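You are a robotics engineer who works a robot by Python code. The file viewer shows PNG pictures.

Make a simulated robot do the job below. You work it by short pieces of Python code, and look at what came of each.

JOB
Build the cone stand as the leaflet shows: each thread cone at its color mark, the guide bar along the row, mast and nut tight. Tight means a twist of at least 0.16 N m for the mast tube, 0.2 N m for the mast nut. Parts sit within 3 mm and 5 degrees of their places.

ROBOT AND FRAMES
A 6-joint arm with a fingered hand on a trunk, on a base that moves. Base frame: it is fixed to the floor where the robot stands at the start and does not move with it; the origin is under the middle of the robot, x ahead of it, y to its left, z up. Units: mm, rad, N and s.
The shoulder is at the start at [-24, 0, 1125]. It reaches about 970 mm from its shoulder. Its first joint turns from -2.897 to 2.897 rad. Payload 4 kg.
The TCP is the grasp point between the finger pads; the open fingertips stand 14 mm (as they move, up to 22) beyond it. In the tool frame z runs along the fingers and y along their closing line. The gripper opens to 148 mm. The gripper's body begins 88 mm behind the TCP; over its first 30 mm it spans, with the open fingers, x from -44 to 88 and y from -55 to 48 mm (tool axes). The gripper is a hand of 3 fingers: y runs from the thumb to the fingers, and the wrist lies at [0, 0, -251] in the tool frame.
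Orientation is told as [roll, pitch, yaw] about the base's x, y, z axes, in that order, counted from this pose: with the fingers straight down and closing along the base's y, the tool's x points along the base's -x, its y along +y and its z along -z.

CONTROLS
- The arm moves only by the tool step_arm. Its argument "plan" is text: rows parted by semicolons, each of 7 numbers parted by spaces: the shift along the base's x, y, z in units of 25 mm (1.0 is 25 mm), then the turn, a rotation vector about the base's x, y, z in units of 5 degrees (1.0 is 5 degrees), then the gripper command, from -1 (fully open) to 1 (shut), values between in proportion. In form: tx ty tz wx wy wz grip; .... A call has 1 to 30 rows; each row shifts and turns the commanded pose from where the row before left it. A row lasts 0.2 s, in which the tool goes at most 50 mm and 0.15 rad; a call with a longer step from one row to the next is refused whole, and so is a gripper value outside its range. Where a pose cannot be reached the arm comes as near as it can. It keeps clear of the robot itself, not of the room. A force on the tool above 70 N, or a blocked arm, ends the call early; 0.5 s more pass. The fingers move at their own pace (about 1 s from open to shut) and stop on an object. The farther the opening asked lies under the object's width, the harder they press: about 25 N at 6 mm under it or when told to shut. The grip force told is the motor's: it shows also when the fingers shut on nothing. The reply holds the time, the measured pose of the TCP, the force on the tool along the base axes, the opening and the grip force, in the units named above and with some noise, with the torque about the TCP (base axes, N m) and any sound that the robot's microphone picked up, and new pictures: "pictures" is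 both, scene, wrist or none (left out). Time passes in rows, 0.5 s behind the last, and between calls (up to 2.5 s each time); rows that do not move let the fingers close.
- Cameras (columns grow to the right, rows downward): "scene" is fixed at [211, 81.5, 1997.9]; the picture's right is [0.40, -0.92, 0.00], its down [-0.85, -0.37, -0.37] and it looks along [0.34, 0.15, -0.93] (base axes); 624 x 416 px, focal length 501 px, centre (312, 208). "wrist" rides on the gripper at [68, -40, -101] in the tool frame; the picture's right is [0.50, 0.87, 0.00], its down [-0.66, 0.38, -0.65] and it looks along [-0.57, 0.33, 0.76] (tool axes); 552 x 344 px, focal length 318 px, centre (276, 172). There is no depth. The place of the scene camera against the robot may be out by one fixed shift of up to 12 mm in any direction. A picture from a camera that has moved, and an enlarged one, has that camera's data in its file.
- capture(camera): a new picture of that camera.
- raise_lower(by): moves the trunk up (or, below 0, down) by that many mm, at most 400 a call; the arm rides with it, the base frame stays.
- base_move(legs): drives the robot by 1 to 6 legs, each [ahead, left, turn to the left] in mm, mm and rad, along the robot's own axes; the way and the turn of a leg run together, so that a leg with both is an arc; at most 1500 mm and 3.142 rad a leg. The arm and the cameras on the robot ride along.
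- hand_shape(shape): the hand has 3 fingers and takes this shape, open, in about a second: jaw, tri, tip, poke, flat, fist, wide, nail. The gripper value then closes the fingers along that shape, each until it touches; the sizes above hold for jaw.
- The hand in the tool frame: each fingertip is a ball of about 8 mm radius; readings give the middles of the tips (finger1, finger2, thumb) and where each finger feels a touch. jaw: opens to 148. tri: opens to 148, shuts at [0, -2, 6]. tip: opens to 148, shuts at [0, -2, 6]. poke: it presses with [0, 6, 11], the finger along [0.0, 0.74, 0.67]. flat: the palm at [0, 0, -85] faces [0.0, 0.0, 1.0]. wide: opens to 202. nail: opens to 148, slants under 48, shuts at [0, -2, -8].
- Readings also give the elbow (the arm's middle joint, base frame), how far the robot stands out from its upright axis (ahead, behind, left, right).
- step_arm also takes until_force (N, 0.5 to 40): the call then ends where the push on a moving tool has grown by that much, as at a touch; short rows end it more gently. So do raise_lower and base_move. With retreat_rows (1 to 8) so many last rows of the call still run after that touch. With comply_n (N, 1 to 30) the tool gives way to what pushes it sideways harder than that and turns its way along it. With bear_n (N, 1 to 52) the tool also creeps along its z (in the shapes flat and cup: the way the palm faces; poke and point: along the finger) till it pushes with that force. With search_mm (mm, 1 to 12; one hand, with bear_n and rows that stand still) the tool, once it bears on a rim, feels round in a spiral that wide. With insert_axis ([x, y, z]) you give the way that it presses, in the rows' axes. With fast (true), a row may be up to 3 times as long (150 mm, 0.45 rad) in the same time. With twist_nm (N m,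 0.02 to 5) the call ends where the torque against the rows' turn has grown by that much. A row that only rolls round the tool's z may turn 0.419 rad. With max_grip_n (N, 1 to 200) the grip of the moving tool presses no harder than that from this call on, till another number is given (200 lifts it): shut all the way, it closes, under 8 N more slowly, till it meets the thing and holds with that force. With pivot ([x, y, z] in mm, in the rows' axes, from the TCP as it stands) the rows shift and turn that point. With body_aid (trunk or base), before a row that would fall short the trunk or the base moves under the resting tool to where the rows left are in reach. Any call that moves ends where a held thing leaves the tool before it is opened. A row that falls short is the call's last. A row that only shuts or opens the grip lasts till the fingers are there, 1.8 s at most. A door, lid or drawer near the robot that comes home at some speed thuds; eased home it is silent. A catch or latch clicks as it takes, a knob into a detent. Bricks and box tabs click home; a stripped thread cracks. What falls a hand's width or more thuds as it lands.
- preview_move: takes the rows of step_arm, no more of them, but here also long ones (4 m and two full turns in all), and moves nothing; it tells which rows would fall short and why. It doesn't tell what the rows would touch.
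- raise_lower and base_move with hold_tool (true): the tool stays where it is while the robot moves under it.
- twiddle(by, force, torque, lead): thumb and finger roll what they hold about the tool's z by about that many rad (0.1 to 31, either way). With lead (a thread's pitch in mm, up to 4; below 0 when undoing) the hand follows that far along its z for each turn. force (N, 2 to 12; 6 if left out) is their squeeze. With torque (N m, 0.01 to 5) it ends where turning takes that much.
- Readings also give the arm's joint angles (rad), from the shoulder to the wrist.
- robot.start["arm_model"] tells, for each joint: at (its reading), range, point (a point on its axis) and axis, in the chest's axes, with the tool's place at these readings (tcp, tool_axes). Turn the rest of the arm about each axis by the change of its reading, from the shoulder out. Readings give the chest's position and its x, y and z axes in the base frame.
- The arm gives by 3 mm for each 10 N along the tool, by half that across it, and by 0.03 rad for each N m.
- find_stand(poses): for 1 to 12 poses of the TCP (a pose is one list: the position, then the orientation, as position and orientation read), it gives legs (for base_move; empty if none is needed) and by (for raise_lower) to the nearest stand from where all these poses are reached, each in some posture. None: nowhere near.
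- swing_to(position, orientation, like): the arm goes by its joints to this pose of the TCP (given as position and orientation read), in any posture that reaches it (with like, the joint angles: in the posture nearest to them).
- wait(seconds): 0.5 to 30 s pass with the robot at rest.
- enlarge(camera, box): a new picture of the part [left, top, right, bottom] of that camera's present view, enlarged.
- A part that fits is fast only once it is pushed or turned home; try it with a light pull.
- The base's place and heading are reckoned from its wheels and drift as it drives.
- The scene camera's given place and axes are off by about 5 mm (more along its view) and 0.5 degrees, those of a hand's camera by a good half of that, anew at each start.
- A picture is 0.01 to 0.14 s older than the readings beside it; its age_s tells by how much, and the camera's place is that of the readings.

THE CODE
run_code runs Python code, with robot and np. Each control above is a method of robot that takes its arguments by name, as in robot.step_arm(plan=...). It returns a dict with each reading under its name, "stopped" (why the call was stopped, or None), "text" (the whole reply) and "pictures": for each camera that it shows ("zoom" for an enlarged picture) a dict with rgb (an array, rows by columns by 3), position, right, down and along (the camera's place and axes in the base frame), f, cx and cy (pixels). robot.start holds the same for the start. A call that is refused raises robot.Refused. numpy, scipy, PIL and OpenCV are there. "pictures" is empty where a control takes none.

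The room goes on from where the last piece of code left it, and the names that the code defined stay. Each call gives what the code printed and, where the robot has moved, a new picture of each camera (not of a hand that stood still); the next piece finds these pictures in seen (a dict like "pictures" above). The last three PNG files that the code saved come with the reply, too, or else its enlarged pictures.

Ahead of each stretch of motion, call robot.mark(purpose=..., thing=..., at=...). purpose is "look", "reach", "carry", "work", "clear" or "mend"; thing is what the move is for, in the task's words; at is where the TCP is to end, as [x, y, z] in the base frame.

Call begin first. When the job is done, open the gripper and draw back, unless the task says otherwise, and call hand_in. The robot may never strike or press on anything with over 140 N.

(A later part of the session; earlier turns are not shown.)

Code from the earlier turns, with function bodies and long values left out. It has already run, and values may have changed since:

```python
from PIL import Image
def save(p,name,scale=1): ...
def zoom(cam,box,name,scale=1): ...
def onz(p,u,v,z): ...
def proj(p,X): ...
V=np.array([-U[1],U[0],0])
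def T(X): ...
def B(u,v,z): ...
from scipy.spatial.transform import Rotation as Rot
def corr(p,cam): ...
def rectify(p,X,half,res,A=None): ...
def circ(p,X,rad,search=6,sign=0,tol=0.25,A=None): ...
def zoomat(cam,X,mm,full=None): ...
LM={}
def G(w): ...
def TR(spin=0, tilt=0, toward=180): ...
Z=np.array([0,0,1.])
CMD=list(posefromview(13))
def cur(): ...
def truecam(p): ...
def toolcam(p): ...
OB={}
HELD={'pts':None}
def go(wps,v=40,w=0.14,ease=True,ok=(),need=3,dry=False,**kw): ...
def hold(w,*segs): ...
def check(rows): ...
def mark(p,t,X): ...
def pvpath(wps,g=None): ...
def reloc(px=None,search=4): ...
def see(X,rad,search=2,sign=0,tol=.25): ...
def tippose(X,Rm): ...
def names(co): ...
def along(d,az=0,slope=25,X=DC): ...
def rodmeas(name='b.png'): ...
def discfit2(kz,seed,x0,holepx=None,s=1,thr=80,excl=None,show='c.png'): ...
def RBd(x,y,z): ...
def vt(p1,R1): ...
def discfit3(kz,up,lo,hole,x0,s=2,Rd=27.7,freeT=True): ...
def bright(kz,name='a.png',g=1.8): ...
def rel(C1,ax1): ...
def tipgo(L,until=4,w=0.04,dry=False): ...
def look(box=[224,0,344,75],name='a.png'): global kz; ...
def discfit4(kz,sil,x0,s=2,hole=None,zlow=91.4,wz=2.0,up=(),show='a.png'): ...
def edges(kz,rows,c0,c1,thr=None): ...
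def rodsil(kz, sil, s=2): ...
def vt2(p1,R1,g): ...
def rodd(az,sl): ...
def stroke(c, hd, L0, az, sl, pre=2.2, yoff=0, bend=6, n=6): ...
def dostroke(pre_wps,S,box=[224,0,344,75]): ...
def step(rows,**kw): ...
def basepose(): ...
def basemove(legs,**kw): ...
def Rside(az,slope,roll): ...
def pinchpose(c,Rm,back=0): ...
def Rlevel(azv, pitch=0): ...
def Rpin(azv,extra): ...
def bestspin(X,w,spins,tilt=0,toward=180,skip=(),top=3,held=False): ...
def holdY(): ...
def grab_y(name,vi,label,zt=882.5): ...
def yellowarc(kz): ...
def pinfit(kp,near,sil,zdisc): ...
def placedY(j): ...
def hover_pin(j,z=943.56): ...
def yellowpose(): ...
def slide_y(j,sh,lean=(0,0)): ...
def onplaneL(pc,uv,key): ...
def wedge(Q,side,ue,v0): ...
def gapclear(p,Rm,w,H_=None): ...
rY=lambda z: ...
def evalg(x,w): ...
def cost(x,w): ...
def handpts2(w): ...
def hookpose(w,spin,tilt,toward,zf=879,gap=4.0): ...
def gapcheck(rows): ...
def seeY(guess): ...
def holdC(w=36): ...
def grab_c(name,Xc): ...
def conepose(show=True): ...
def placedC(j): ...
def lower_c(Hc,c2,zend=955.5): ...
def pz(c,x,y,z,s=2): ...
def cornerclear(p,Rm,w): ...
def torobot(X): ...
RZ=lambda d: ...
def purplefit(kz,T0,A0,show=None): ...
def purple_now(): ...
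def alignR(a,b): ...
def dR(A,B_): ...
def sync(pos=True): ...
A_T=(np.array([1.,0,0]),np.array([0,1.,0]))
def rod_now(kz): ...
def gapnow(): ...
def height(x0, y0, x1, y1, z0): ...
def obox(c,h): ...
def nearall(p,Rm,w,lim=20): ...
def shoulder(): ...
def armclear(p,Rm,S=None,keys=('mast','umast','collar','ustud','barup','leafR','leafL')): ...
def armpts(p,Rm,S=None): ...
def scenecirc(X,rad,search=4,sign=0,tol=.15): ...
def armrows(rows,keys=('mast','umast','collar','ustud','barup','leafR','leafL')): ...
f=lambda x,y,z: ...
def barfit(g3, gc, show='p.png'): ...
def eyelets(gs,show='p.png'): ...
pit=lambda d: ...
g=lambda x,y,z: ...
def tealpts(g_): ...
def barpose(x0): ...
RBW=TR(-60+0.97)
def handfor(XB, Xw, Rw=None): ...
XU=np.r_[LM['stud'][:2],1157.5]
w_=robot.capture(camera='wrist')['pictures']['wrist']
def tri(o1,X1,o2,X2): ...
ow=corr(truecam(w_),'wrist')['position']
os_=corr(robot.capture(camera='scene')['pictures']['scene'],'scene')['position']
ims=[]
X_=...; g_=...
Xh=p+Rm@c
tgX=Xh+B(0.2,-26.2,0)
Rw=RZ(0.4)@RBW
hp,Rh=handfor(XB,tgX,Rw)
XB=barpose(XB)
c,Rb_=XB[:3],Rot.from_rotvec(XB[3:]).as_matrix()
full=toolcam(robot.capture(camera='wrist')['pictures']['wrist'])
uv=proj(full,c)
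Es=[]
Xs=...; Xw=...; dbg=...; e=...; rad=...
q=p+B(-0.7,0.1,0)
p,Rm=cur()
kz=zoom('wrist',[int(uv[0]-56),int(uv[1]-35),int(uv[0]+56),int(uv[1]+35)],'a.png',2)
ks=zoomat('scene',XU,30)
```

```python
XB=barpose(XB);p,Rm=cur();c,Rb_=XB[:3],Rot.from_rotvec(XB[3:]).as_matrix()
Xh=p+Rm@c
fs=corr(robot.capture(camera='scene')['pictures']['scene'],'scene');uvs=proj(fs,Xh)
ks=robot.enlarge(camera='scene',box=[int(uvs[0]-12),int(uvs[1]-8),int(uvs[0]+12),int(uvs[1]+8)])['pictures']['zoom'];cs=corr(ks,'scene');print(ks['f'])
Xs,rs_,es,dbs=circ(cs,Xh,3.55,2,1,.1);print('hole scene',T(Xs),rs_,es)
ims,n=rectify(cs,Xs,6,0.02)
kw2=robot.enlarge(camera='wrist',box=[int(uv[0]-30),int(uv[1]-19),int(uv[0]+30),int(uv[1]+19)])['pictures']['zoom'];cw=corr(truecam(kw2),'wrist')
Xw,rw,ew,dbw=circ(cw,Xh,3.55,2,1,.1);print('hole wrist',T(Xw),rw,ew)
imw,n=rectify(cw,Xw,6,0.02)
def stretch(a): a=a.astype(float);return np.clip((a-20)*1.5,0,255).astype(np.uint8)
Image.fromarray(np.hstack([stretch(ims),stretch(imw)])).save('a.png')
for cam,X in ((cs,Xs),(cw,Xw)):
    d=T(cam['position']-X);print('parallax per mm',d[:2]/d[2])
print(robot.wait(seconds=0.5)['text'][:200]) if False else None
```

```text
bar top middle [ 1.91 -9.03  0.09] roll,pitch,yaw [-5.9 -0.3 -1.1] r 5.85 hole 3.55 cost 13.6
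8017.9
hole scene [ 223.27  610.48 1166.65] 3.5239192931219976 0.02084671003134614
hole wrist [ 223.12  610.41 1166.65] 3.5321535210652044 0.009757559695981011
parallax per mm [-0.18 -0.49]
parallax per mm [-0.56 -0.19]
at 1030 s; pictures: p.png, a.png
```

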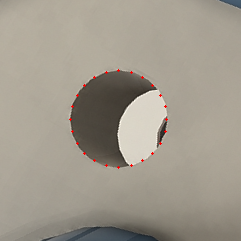

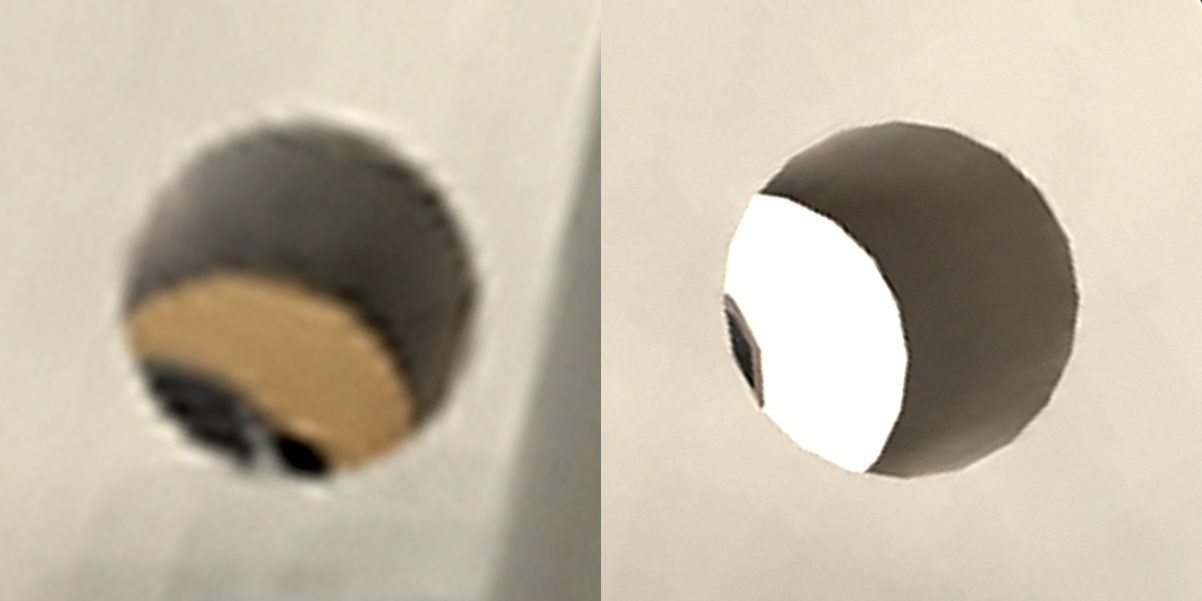

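```python
def through():
    global XB,c,Rb_
    XB=barpose(XB);p,Rm=cur();c,Rb_=XB[:3],Rot.from_rotvec(XB[3:]).as_matrix();Xh=p+Rm@c
    fs=corr(robot.capture(camera='scene')['pictures']['scene'],'scene');uvs=proj(fs,Xh)
    cs=corr(robot.enlarge(camera='scene',box=[int(uvs[0]-12),int(uvs[1]-8),int(uvs[0]+12),int(uvs[1]+8)])['pictures']['zoom'],'scene')
    Xs,rs_,es,dbs=circ(cs,Xh,3.55,2,1,.1);print('hole scene',T(Xs),rs_,es);ims,n=rectify(cs,Xs,6,0.02)
    cw=corr(truecam(robot.enlarge(camera='wrist',box=[int(uv[0]-30),int(uv[1]-19),int(uv[0]+30),int(uv[1]+19)])['pictures']['zoom']),'wrist')
    Xw,rw,ew,dbw=circ(cw,Xh,3.55,2,1,.1);imw,n=rectify(cw,Xw,6,0.02);Image.fromarray(np.hstack([stretch(ims),stretch(imw)])).save('a.png')
r=step([[0,0,1.6/25,0,0,0,1],list(B(-1.2,-0.4,0)/25)+[0,0,0,1],[0,0,-0.6/25,0,0,0,1],[0,0,0,0,0,0,1],[0,0,0,0,0,0,1]])
through()
```

```text
t 1030.8 uvz [ 224.49  618.08 1166.67] ori [ -6.07   1.49 -59.6 ] F [ 0.23 -0.19 -0.2 ] M [0.0, 0.0, 0.0] w 25.4 ff 8.7 j7 0.361  
   > mean force: [0.12, 0.19, -0.98]
   > touch: [[10.9, 0.6, 4.1], [-9.0, 1.6, 3.8], [-0.2, -19.2, 4.6]]
   > joints allow a turn about the tool's z of: [2.618, -3.316]
   cmd [ 223.88  618.96 1166.74]
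bar top middle [ 1.99 -8.98  0.49] roll,pitch,yaw [-5.9 -1.8 -1.1] r 5.85 hole 3.57 cost 12.0
hole scene [ 221.87  609.44 1167.24] 3.536711552094067 0.018700597460261644
at 1031 s; pictures: scene, wrist, p.png, a.png
```

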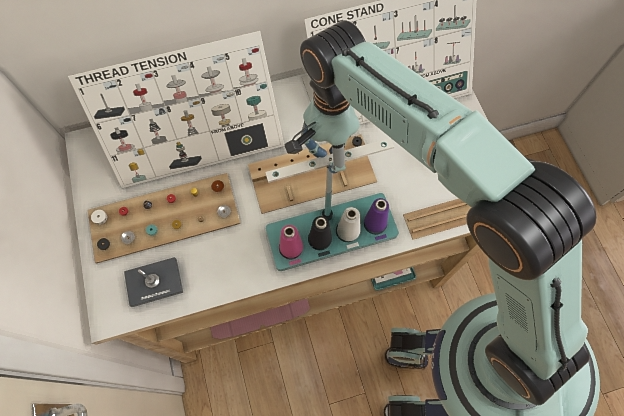

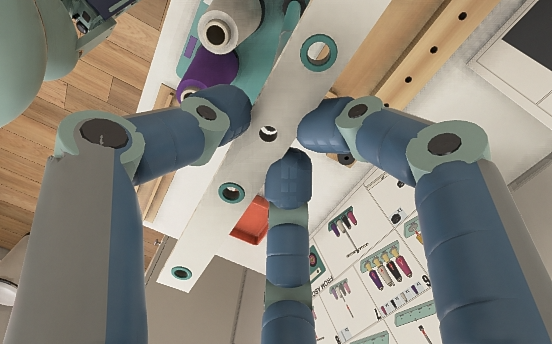

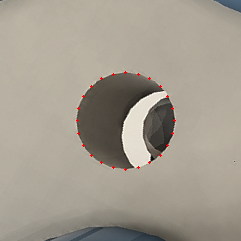

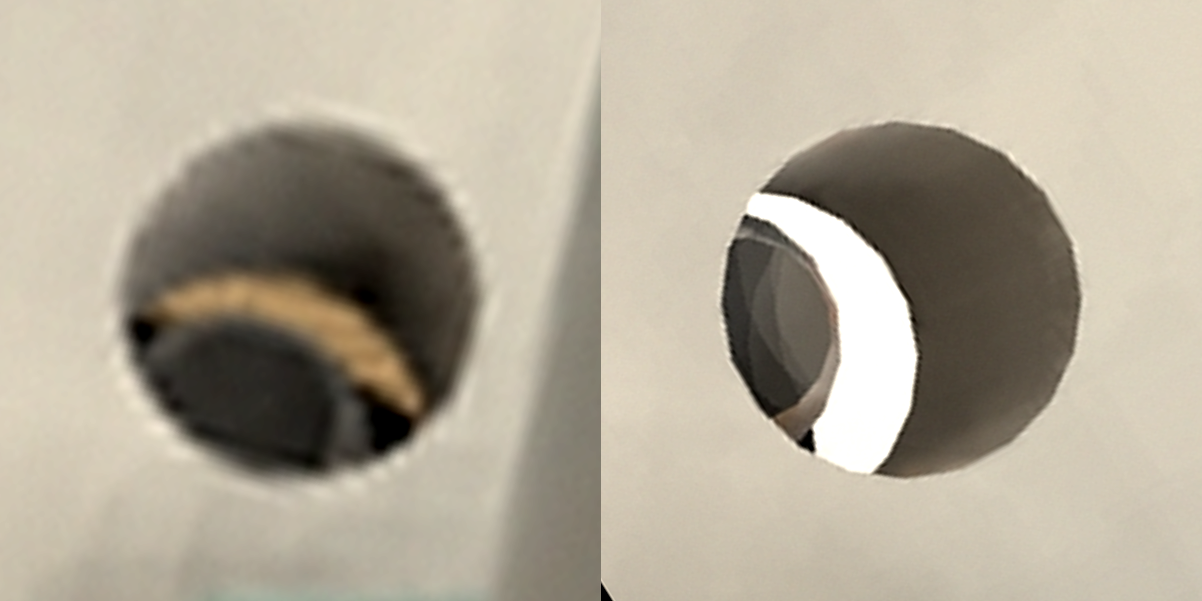

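```python
p,Rm=cur();q=p+B(0.1,0.4,0)
r=go([(q-Z*0.4,None,1,0.7),(q-Z*6,None,1,1.2),(q-Z*21,None,1,2)],until_force=3,ok=tuple(OB),ease=False)
XB=barpose(XB);p,Rm=cur();c,Rb_=XB[:3],Rot.from_rotvec(XB[3:]).as_matrix();print('bar top',T(p+Rm@c),T(Rm@Rb_[:,0])*100,T(Rm@Rb_[:,2])*100)
kz=zoom('wrist',[int(uv[0]-56),int(uv[1]-35),int(uv[0]+56),int(uv[1]+35)],'a.png',2)
ks=zoomat('scene',XU,30);save(ks,'b.png',2)
```

```text
13 rows; near: {'collar': (-6.9, 12), 'umast': (-3.9, 12), 'ustud': (-0.9, 11)}
t 1033.7 uvz [ 223.85  620.19 1153.07] ori [ -6.07   1.49 -59.6 ] F [0.21 0.09 1.9 ] M [0.006, 0.008, 0.02] w 23.9 ff 8.4 j7 0.358 STOP stopped in row 12: the force on the tool changed by as much as was asked; the commanded pose now lies on the row's line, as far along as the tool got
   > touch: [[10.4, 0.8, 3.1], [-9.3, 2.5, 5.3], [-0.5, -18.9, 4.3]]
   > joints allow a turn about the tool's z of: [2.618, -3.316]
   cmd [ 223.98  619.36 1153.09]
bar top middle [ 1.93 -9.01  0.48] roll,pitch,yaw [-5.2 -1.  -1.3] r 5.85 hole 3.55 cost 10.9
bar top [ 222.04  610.35 1153.62] [-99.97  -2.26   1.11] [ -1.07  -1.48 -99.98]
at 1034 s; pictures: scene, wrist, p.png, a.png, b.png
```

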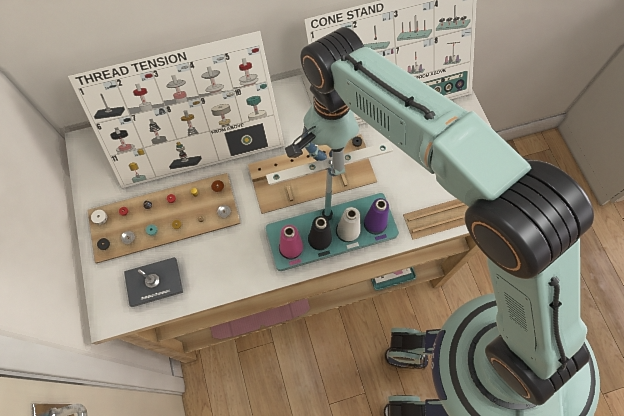

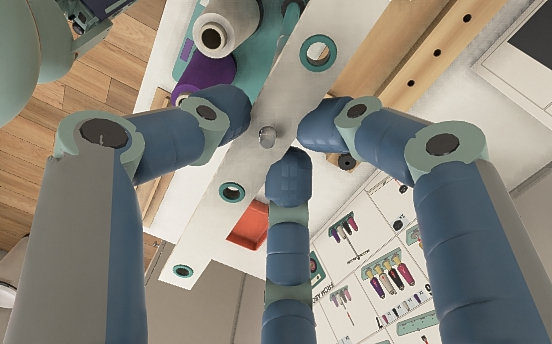

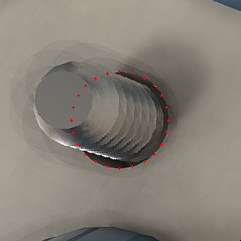

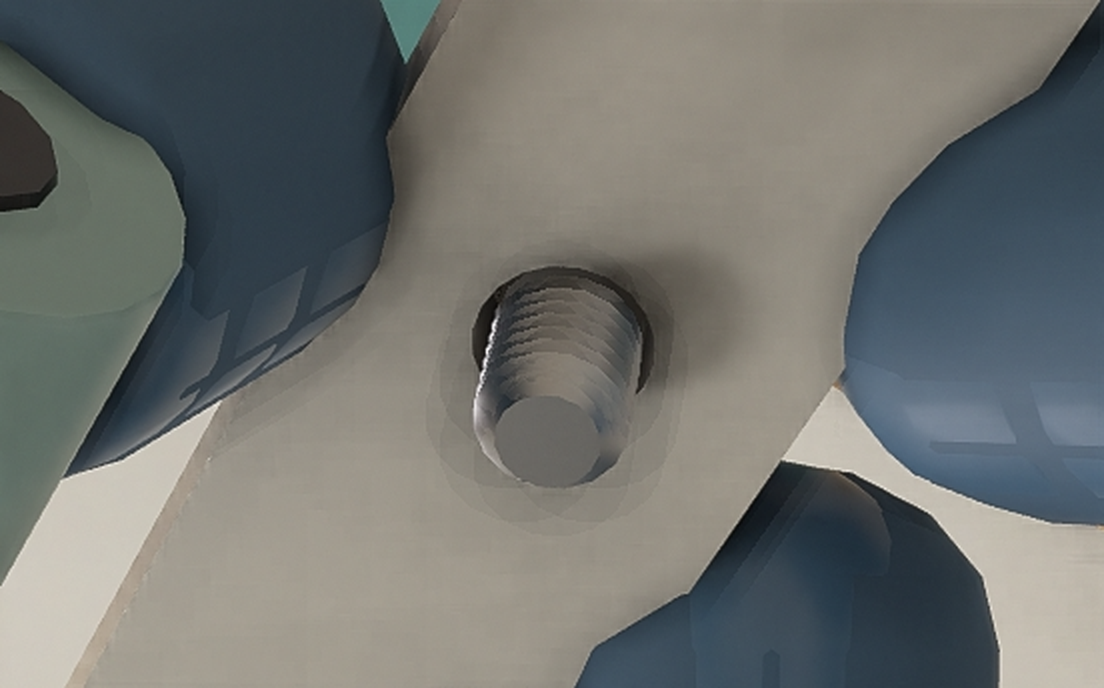

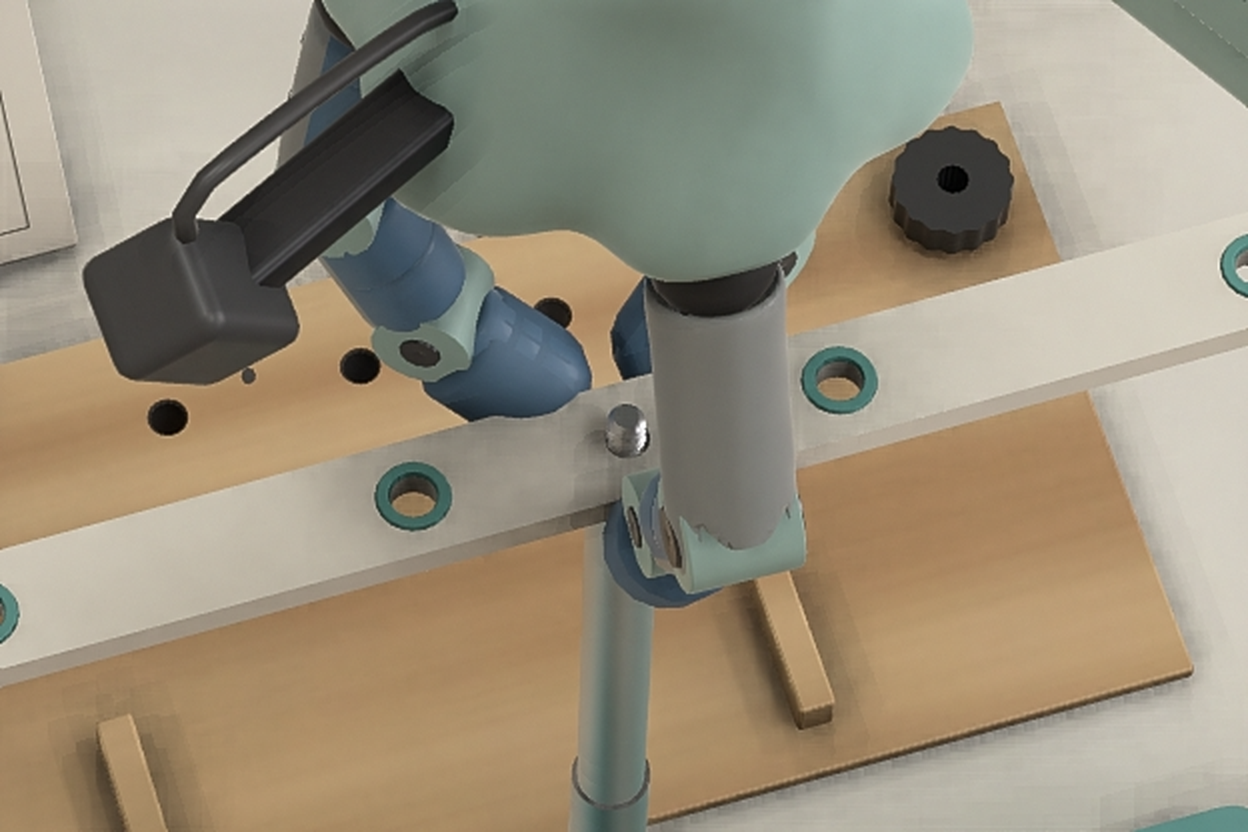

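```python
p,Rm=cur();HELD['pts']=None;HELD['w']=0
mark('clear','guide bar',p+Z*34)
r=step([[0,0,0,0,0,0,G(w)] for w in (30,35,40,40)])
r=go([(p+Z*10,None,G(40),6),(p+Z*34,None,G(40),14)],ok=('collar','umast','ustud'))
def baryaw(zt=1152.5,show=True):
    Es=[];ims=[];a=np.radians(BYAW[0])
    for s in (-105,-35,35,105):
        Xw=B(222.3+s*np.cos(a),610.3+s*np.sin(a),zt);Xs,rad,e,dbg=scenecirc(Xw,6.0,7,1,.12);ims.append(dbg)
        ok=abs(rad-6.03)<0.2 and e<0.08
        if ok: Es.append(np.r_[s,T(Xs)[:2]])
        print(s,T(Xs),round(rad,2),round(e,3),ok)
    Es=np.array(Es);Image.fromarray(np.hstack(ims)).save('p.png')
    if len(Es)>=2:
        pu=np.polyfit(Es[:,0],Es[:,1],1);pv_=np.polyfit(Es[:,0],Es[:,2],1);BYAW[0]=np.degrees(np.arctan2(pv_[0],pu[0]));print('yaw',round(BYAW[0],2),'centre',pu[1].round(2),pv_[1].round(2),'scale',np.hypot(pu[0],pv_[0]).round(4))
BYAW=[1.3];baryaw()
ks=zoomat('scene',XU,60);save(ks,'b.png',2)
```

```text
t 1035.5 uvz [ 224.8   619.22 1151.68] ori [ -6.07   1.49 -59.6 ] F [ 0.34 -0.68 -0.6 ] M [-0.014, -0.001, 0.04] w 39.0 ff 0.0 j7 0.358  
   > mean force: [0.11, -0.11, 0.7]
   > joints allow a turn about the tool's z of: [2.618, -3.316]
   cmd [ 223.98  619.36 1153.09]
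5 rows; near: {'collar': (2.4, 0), 'ustud': (7.0, 0), 'umast': (7.1, 0)}
t 1036.8 uvz [ 224.73  619.51 1185.45] ori [ -5.96   1.49 -59.6 ] F [ 0.59 -0.23 -0.3 ] M [0.004, 0.036, -0.01] w 40.0 ff 0.2 j7 0.367  
   > joints allow a turn about the tool's z of: [2.618, -3.316]
   cmd [ 223.98  619.36 1187.09]
-105 [ 117.47  607.2  1152.5 ] 6.06 0.021 True
-35 [ 187.47  608.65 1152.5 ] 6.07 0.026 True
35 [ 257.58  610.09 1152.5 ] 6.07 0.031 True
105 [ 327.79  611.56 1152.5 ] 6.08 0.031 True
yaw 1.19 centre 222.58 609.38 scale 1.0018
at 1037 s; pictures: scene, wrist, p.png, b.png
```

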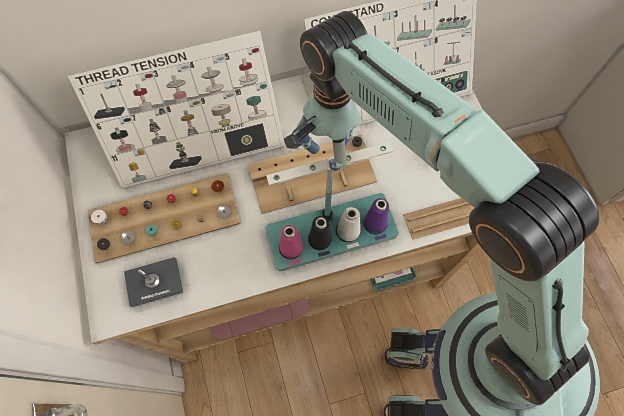

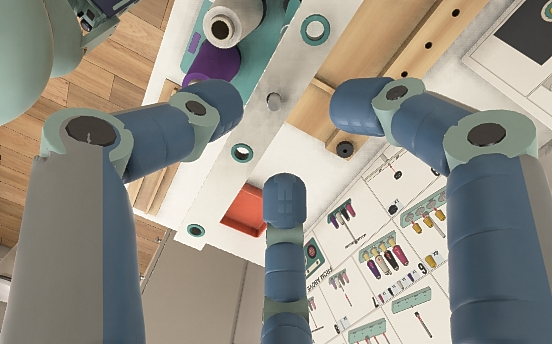

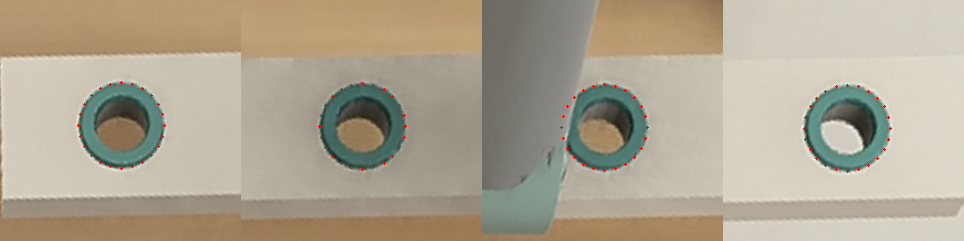

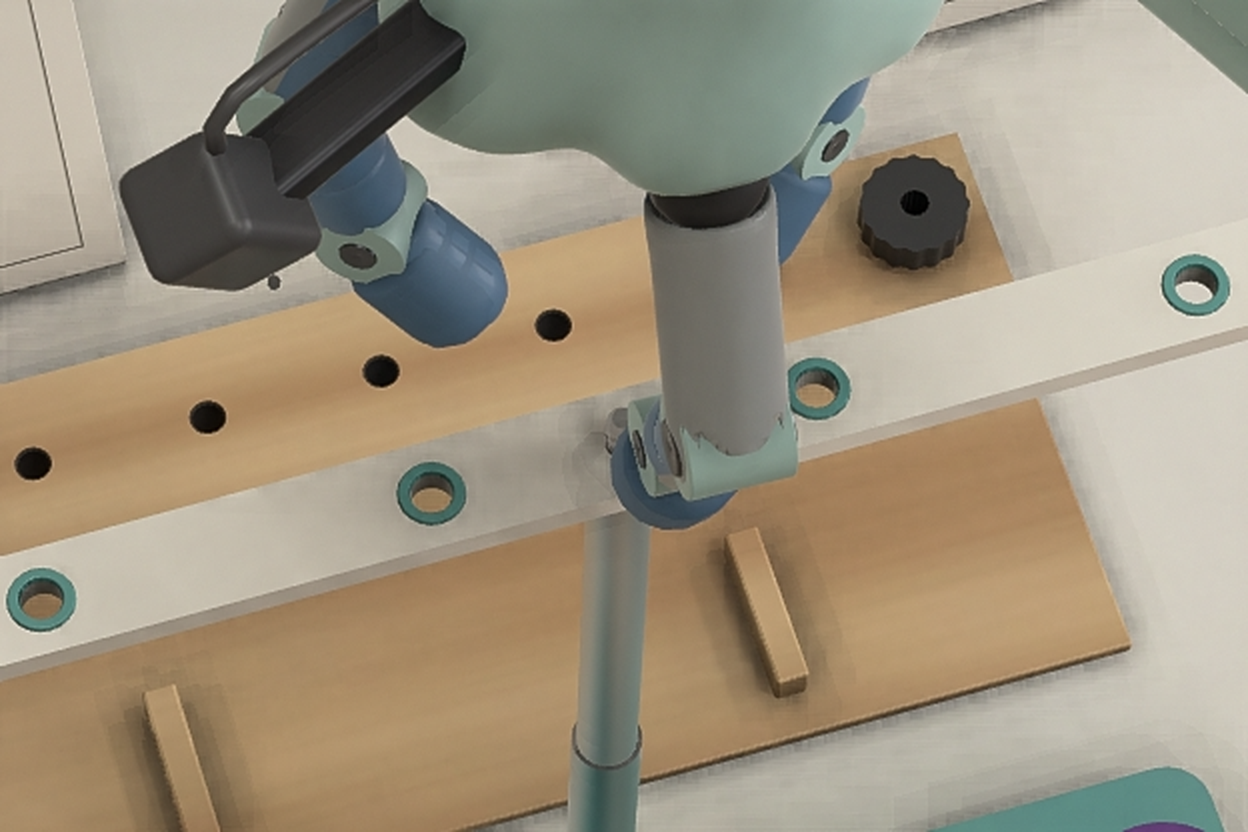

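```python
OB['barup']=obox((222.5,610.3,1149),(124,10,4));OB['ustud']=('c',np.array([222.5,610.3]),1145,1160,3,3)
XN=LM['nut'].copy();RN=TR(32)
wps=[(B(250,660,1205),TR(-42),G(40)),(B(320,750,1150),TR(-5),G(40)),(B(348,778,1020),TR(24),G(40)),(XN+Z*42,RN,G(40),22)]
rows=go(wps,dry=True);armrows(rows);print(check(rows));print(armclear(np.r_[XN[:2],888],RN),nearall(np.r_[XN[:2],888.5],RN,40))
print(pvpath([(B(320,750,1150),TR(-5)),(np.r_[XN[:2],888],RN),(B(345,775,1100),TR(70)),(B(222.5,610.3,1200),TR(120)),(B(222.5,610.3,1170),TR(120))]))
```

```text
16 rows; near: {}
arm: {'barup': (44, 15)}
every row is in reach
{'barup': 20} {'rack': 0.9, 'nut': 6.5, 'board': 18.5}
every row is in reach
at 1037 s; pictures: scene, wrist
```

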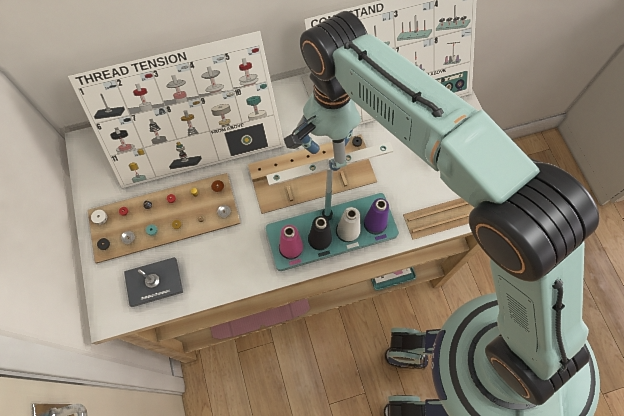

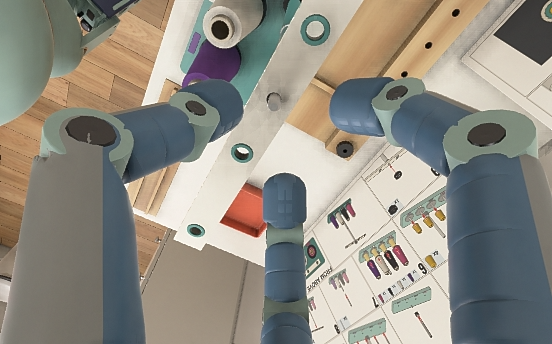

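```python
mark('reach','mast nut',np.r_[XN[:2],888])
r=go(wps);sync()
Xq,rad,e,dbg=see(XN,2.8,4,1,tol=.3);print('nut hole',T(Xq),rad,e);Image.fromarray(dbg).save('p.png')
kz=zoomat('wrist',XN-Z*4,16,truecam(robot.capture(camera='wrist')['pictures']['wrist']));save(kz,'a.png',2)
ks=zoom('scene',[352,88,364,96],'c.png',1) if False else None
ks=zoom('scene',[328,100,370,128],'b.png',2)
```

```text
16 rows; near: {}
t 1040.3 uvz [350.97 779.61 925.36] ori [-0.46  0.06 32.42] F [0.22 0.73 1.  ] M [0.001, -0.014, -0.01] w 40.0 ff 0.1 j7 -1.518  
   > joints allow a turn about the tool's z of: [4.538, -1.396]
   cmd [351.28 779.95 926.97]
nut hole [351.84 780.37 884.97] 3.360078662079249 0.05206716137403665
at 1040 s; pictures: scene, wrist, p.png, a.png, b.png
```

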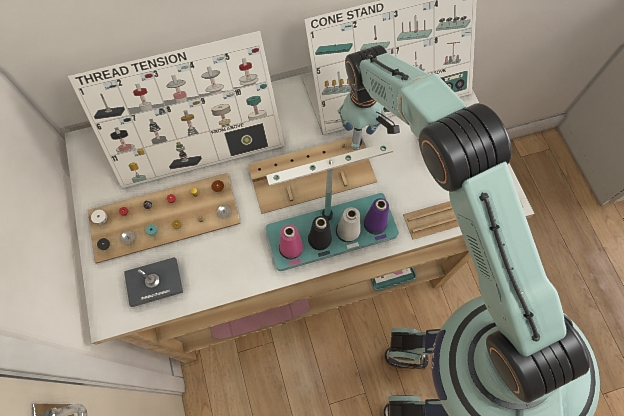

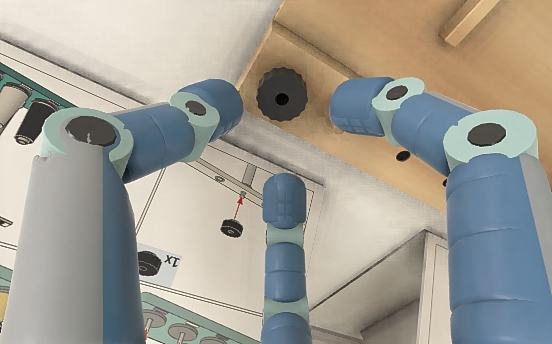

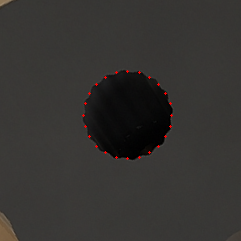

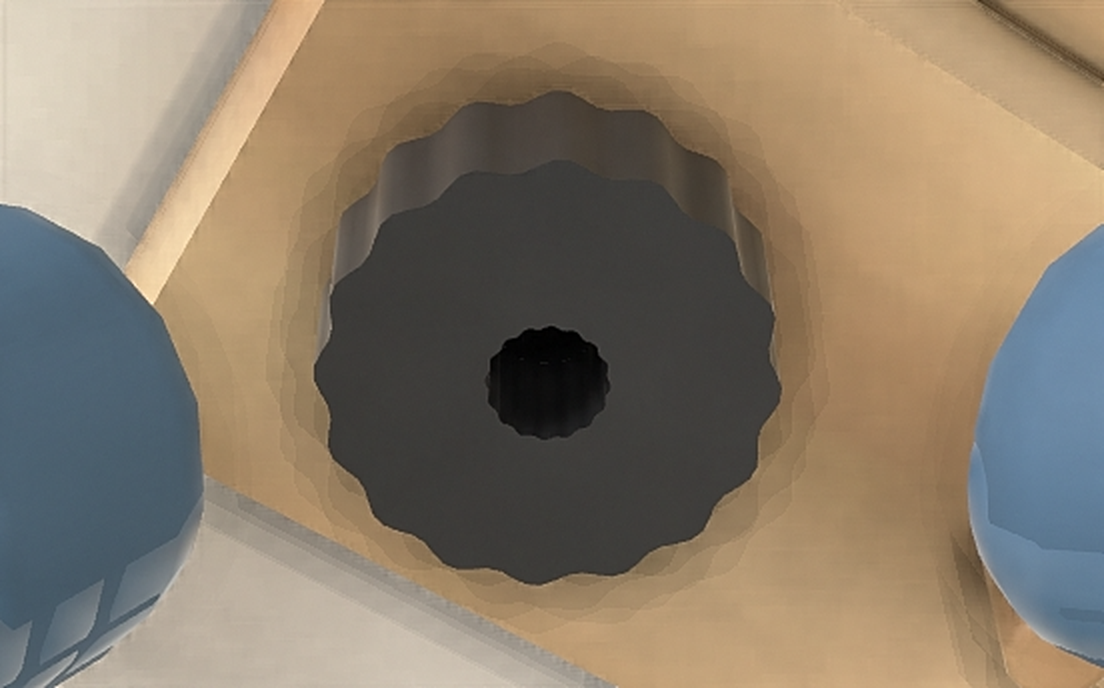

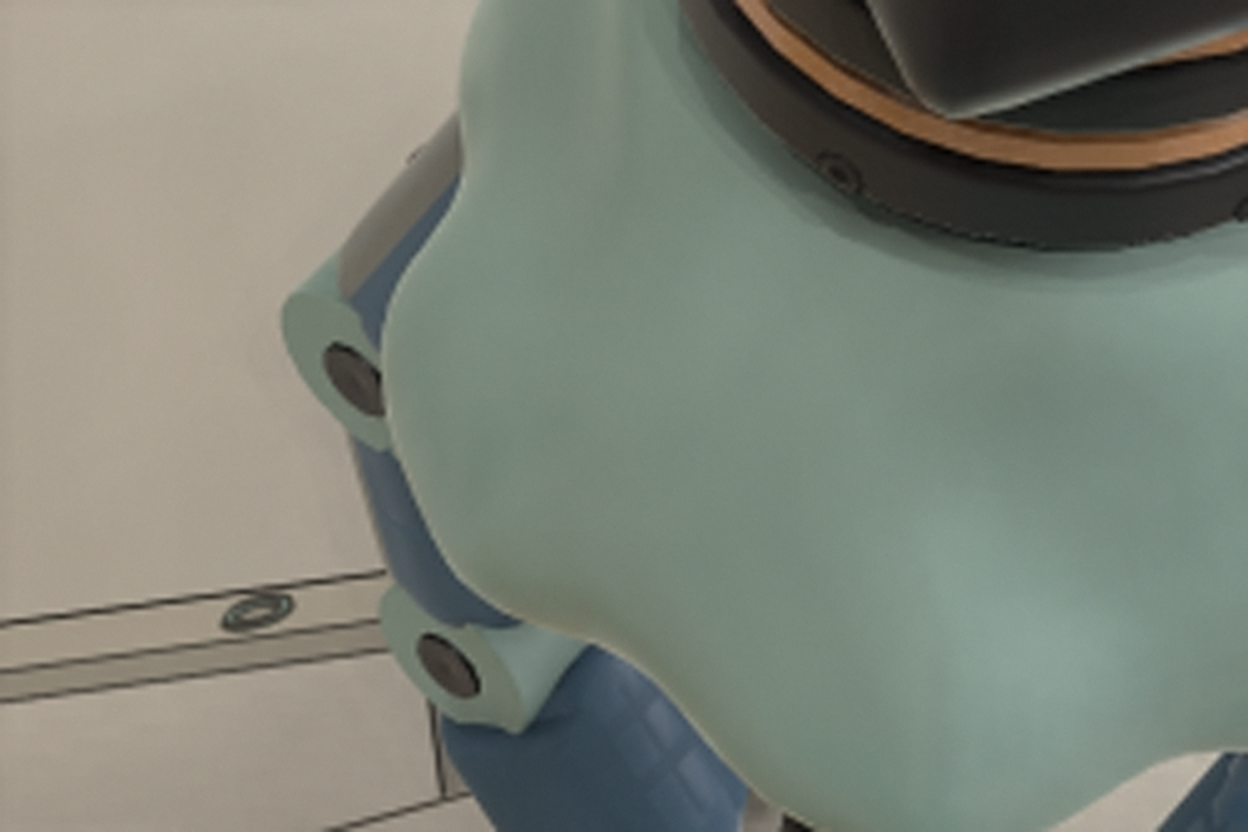

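```python
tk=corr(truecam(kz),'wrist');f=lambda x,y,z:T(onz(tk,x/2,y/2,z))
for zt in (884,885,886):
    a=f(560,160,zt);zs=np.arange(865,884,.1);d=[np.linalg.norm(f(560,91,z)[:2]-a[:2]) for z in zs];print(zt,'bottom',zs[np.argmin(d)].round(1),'dia',np.linalg.norm(f(314,374,zt)-f(781,391,zt)).round(2),np.linalg.norm(f(560,160,zt)-f(537,585,zt)).round(2),((f(560,160,zt)+f(537,585,zt))/2).round(2))
k1=zoom('wrist',[120,165,290,290],'a.png',2)
b_=np.clip(np.asarray(kz['rgb']).astype(float)*4,0,255).astype(np.uint8);Image.fromarray(b_).resize((1104,688),Image.LANCZOS).save('b.png')
```

```text
884 bottom 875.0 dia 25.81 25.83 [351.56 780.79 884.  ]
885 bottom 876.1 dia 25.63 25.65 [351.85 780.34 885.  ]
886 bottom 877.1 dia 25.45 25.47 [352.14 779.9  886.  ]
at 1040 s; pictures: a.png, b.png
```

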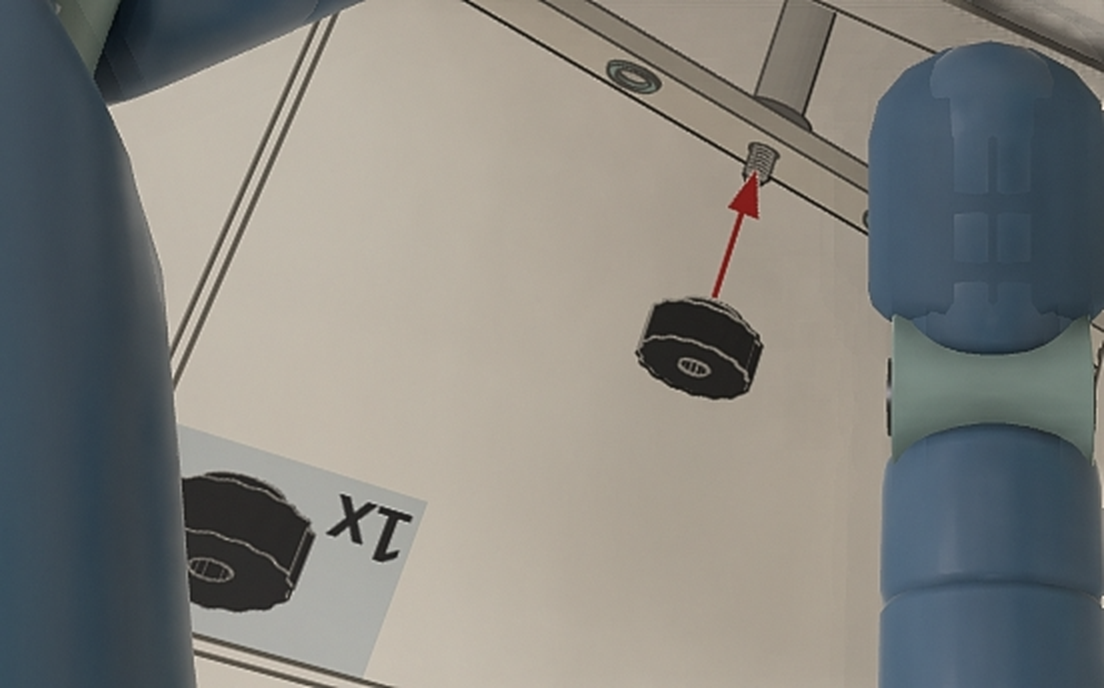

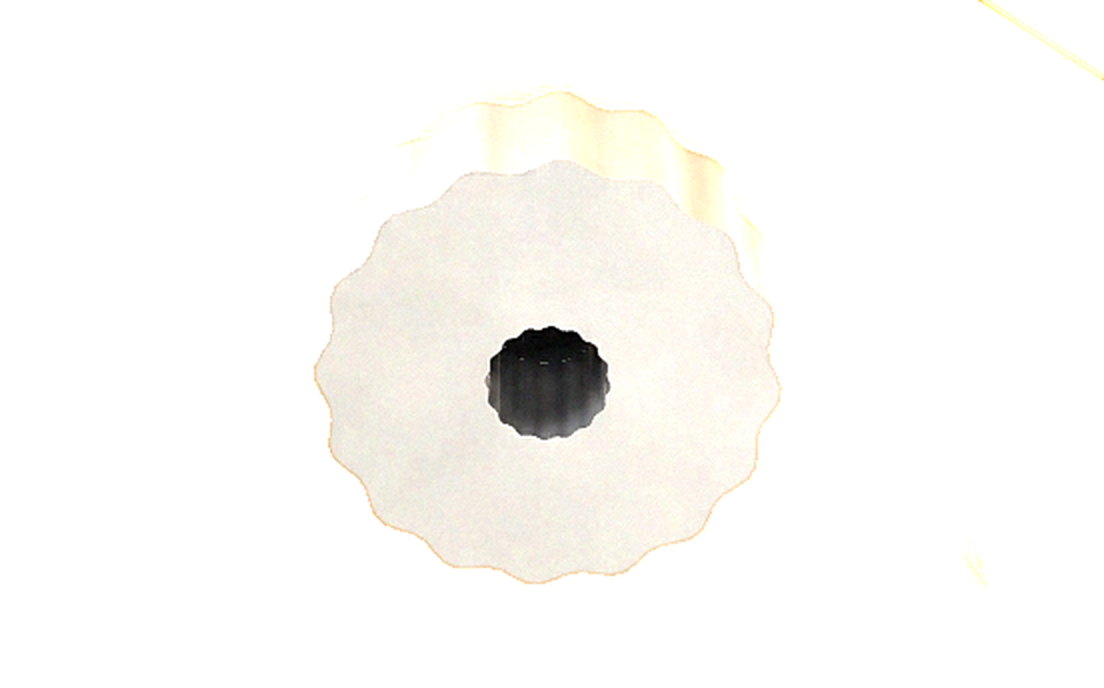

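```python
q=B(351.8,780.4,0);OB.pop('nut')
r=go([(q+Z*900,RN,G(38),9),(q+Z*893,RN,G(36),4),(q+Z*884,RN,G(36),1.5)],until_force=2.5,ok=tuple(OB),ease=False);ZT_=T(cur()[0])[2]
r=step([[0,0,0.5/25,0,0,0,G(36)],[0,0,0,0,0,0,1],[0,0,0,0,0,0,1]],max_grip_n=14);print(r['fingertips'])
kz=zoom('wrist',[225,95,345,170],'a.png',2)
NT,rn,en,dbg=circ(toolcam(kz),np.array([0,0,3.2]),3.3,3,1,tol=.15,A=A_T);print('nut hole in tool',NT,rn,en)
```

```text
11 rows; near: {'rack': (-6.0, 10), 'board': (12.0, 10)}
t 1043.6 uvz [352.32 779.62 885.67] ori [ 0.46 -0.29 32.76] F [-0.74 -0.42  0.2 ] M [-0.006, -0.008, 0.0] w 36.6 ff 0.0 j7 -1.546 STOP stopped in row 11: the force on the tool changed by as much as was asked; the commanded pose now lies on the row's line, as far along as the tool got
   > joints allow a turn about the tool's z of: [4.538, -1.396]
   cmd [351.8  780.4  885.67]
t 1045.1 uvz [352.34 779.55 885.56] ori [ 0.46 -0.29 32.76] F [-0.31  0.26  0.2 ] M [0.027, 0.017, -0.01] w 22.9 ff 13.9 j7 -1.546  
   > mean force: [-0.01, -0.13, 0.79]
   > touch: [[11.2, 8.5, 5.4], [-10.6, 6.7, 5.1], [0.6, -10.6, 5.3]]
   > joints allow a turn about the tool's z of: [4.538, -1.396]
   cmd [351.8  780.4  886.17]
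[[17.0, 10.2, 4.9], [-16.2, 8.5, 4.7], [-0.3, -15.9, 5.3]]
nut hole in tool [-1.03  2.87  3.2 ] 3.4683096256564565 0.05826338524747129
at 1045 s; pictures: scene, wrist, a.png
```

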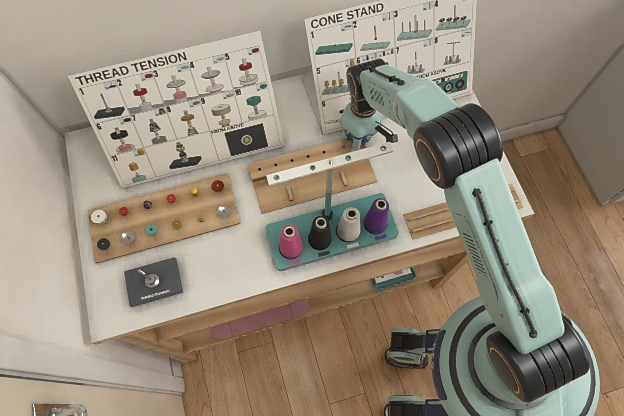

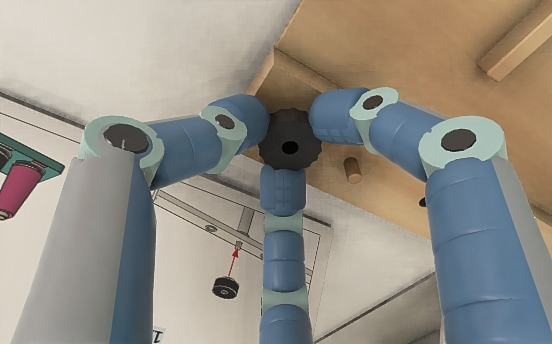

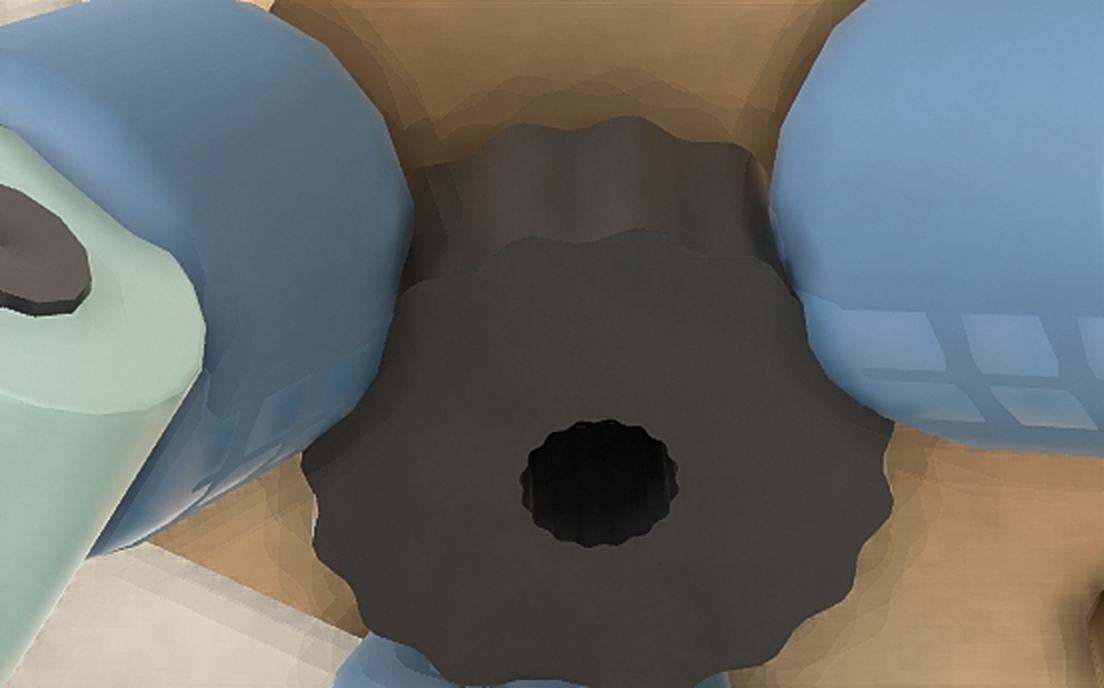

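```python
hold(23,(2,10,12));HELD['pts']=np.array([[11*np.cos(a),11*np.sin(a),z,2] for z in (2,7) for a in np.linspace(0,2*np.pi,12,endpoint=False)]+[[0,0,11.5,2]])
p,Rm=cur();XU=B(222.3,610.3,1159.5);RS=TR(120)
wps=[(p+Z*14,None,1,5),(p+Z*50,TR(36),1,22),(B(345,775,1080),TR(70),1),(B(300,715,1200),TR(100),1),(B(240,635,1212),TR(116),1,30),(XU+Z*42,RS,1,14)]
rows=go(wps,dry=True);armrows(rows)
mark('carry','mast nut',XU+Z*13)
r=go(wps,ok=('rack',),need=8);sync();print(r['fingertips'],dR(CMD[1],RS))
kz=zoom('wrist',[225,70,345,185],'a.png',2)
ks=zoomat('scene',XU+Z*10,30);save(ks,'b.png',2)
```

```text
20 rows; near: {'rack': (-3.7, 0), 'board': (14.3, 0)}
arm: {'barup': (20, 0)}
20 rows; near: {'rack': (-3.7, 0), 'board': (14.3, 0)}
t 1049.6 uvz [ 224.49  609.14 1202.1 ] ori [ -0.06   0.11 120.43] F [-0.31 -0.52  1.  ] M [0.005, 0.022, 0.01] w 22.7 ff 14.1 j7 -2.723  
   > touch: [[10.7, 8.5, 5.2], [-12.6, 5.8, 4.7], [0.9, -12.3, 5.6]]
   > joints allow a turn about the tool's z of: [5.585, -0.175]
   cmd [ 222.3  610.3 1201.5]
[[16.0, 9.4, 5.1], [-15.3, 8.6, 5.3], [-0.9, -17.0, 5.7]] [ 0.08 -0.12  0.05]
at 1050 s; pictures: scene, wrist, a.png, b.png
```

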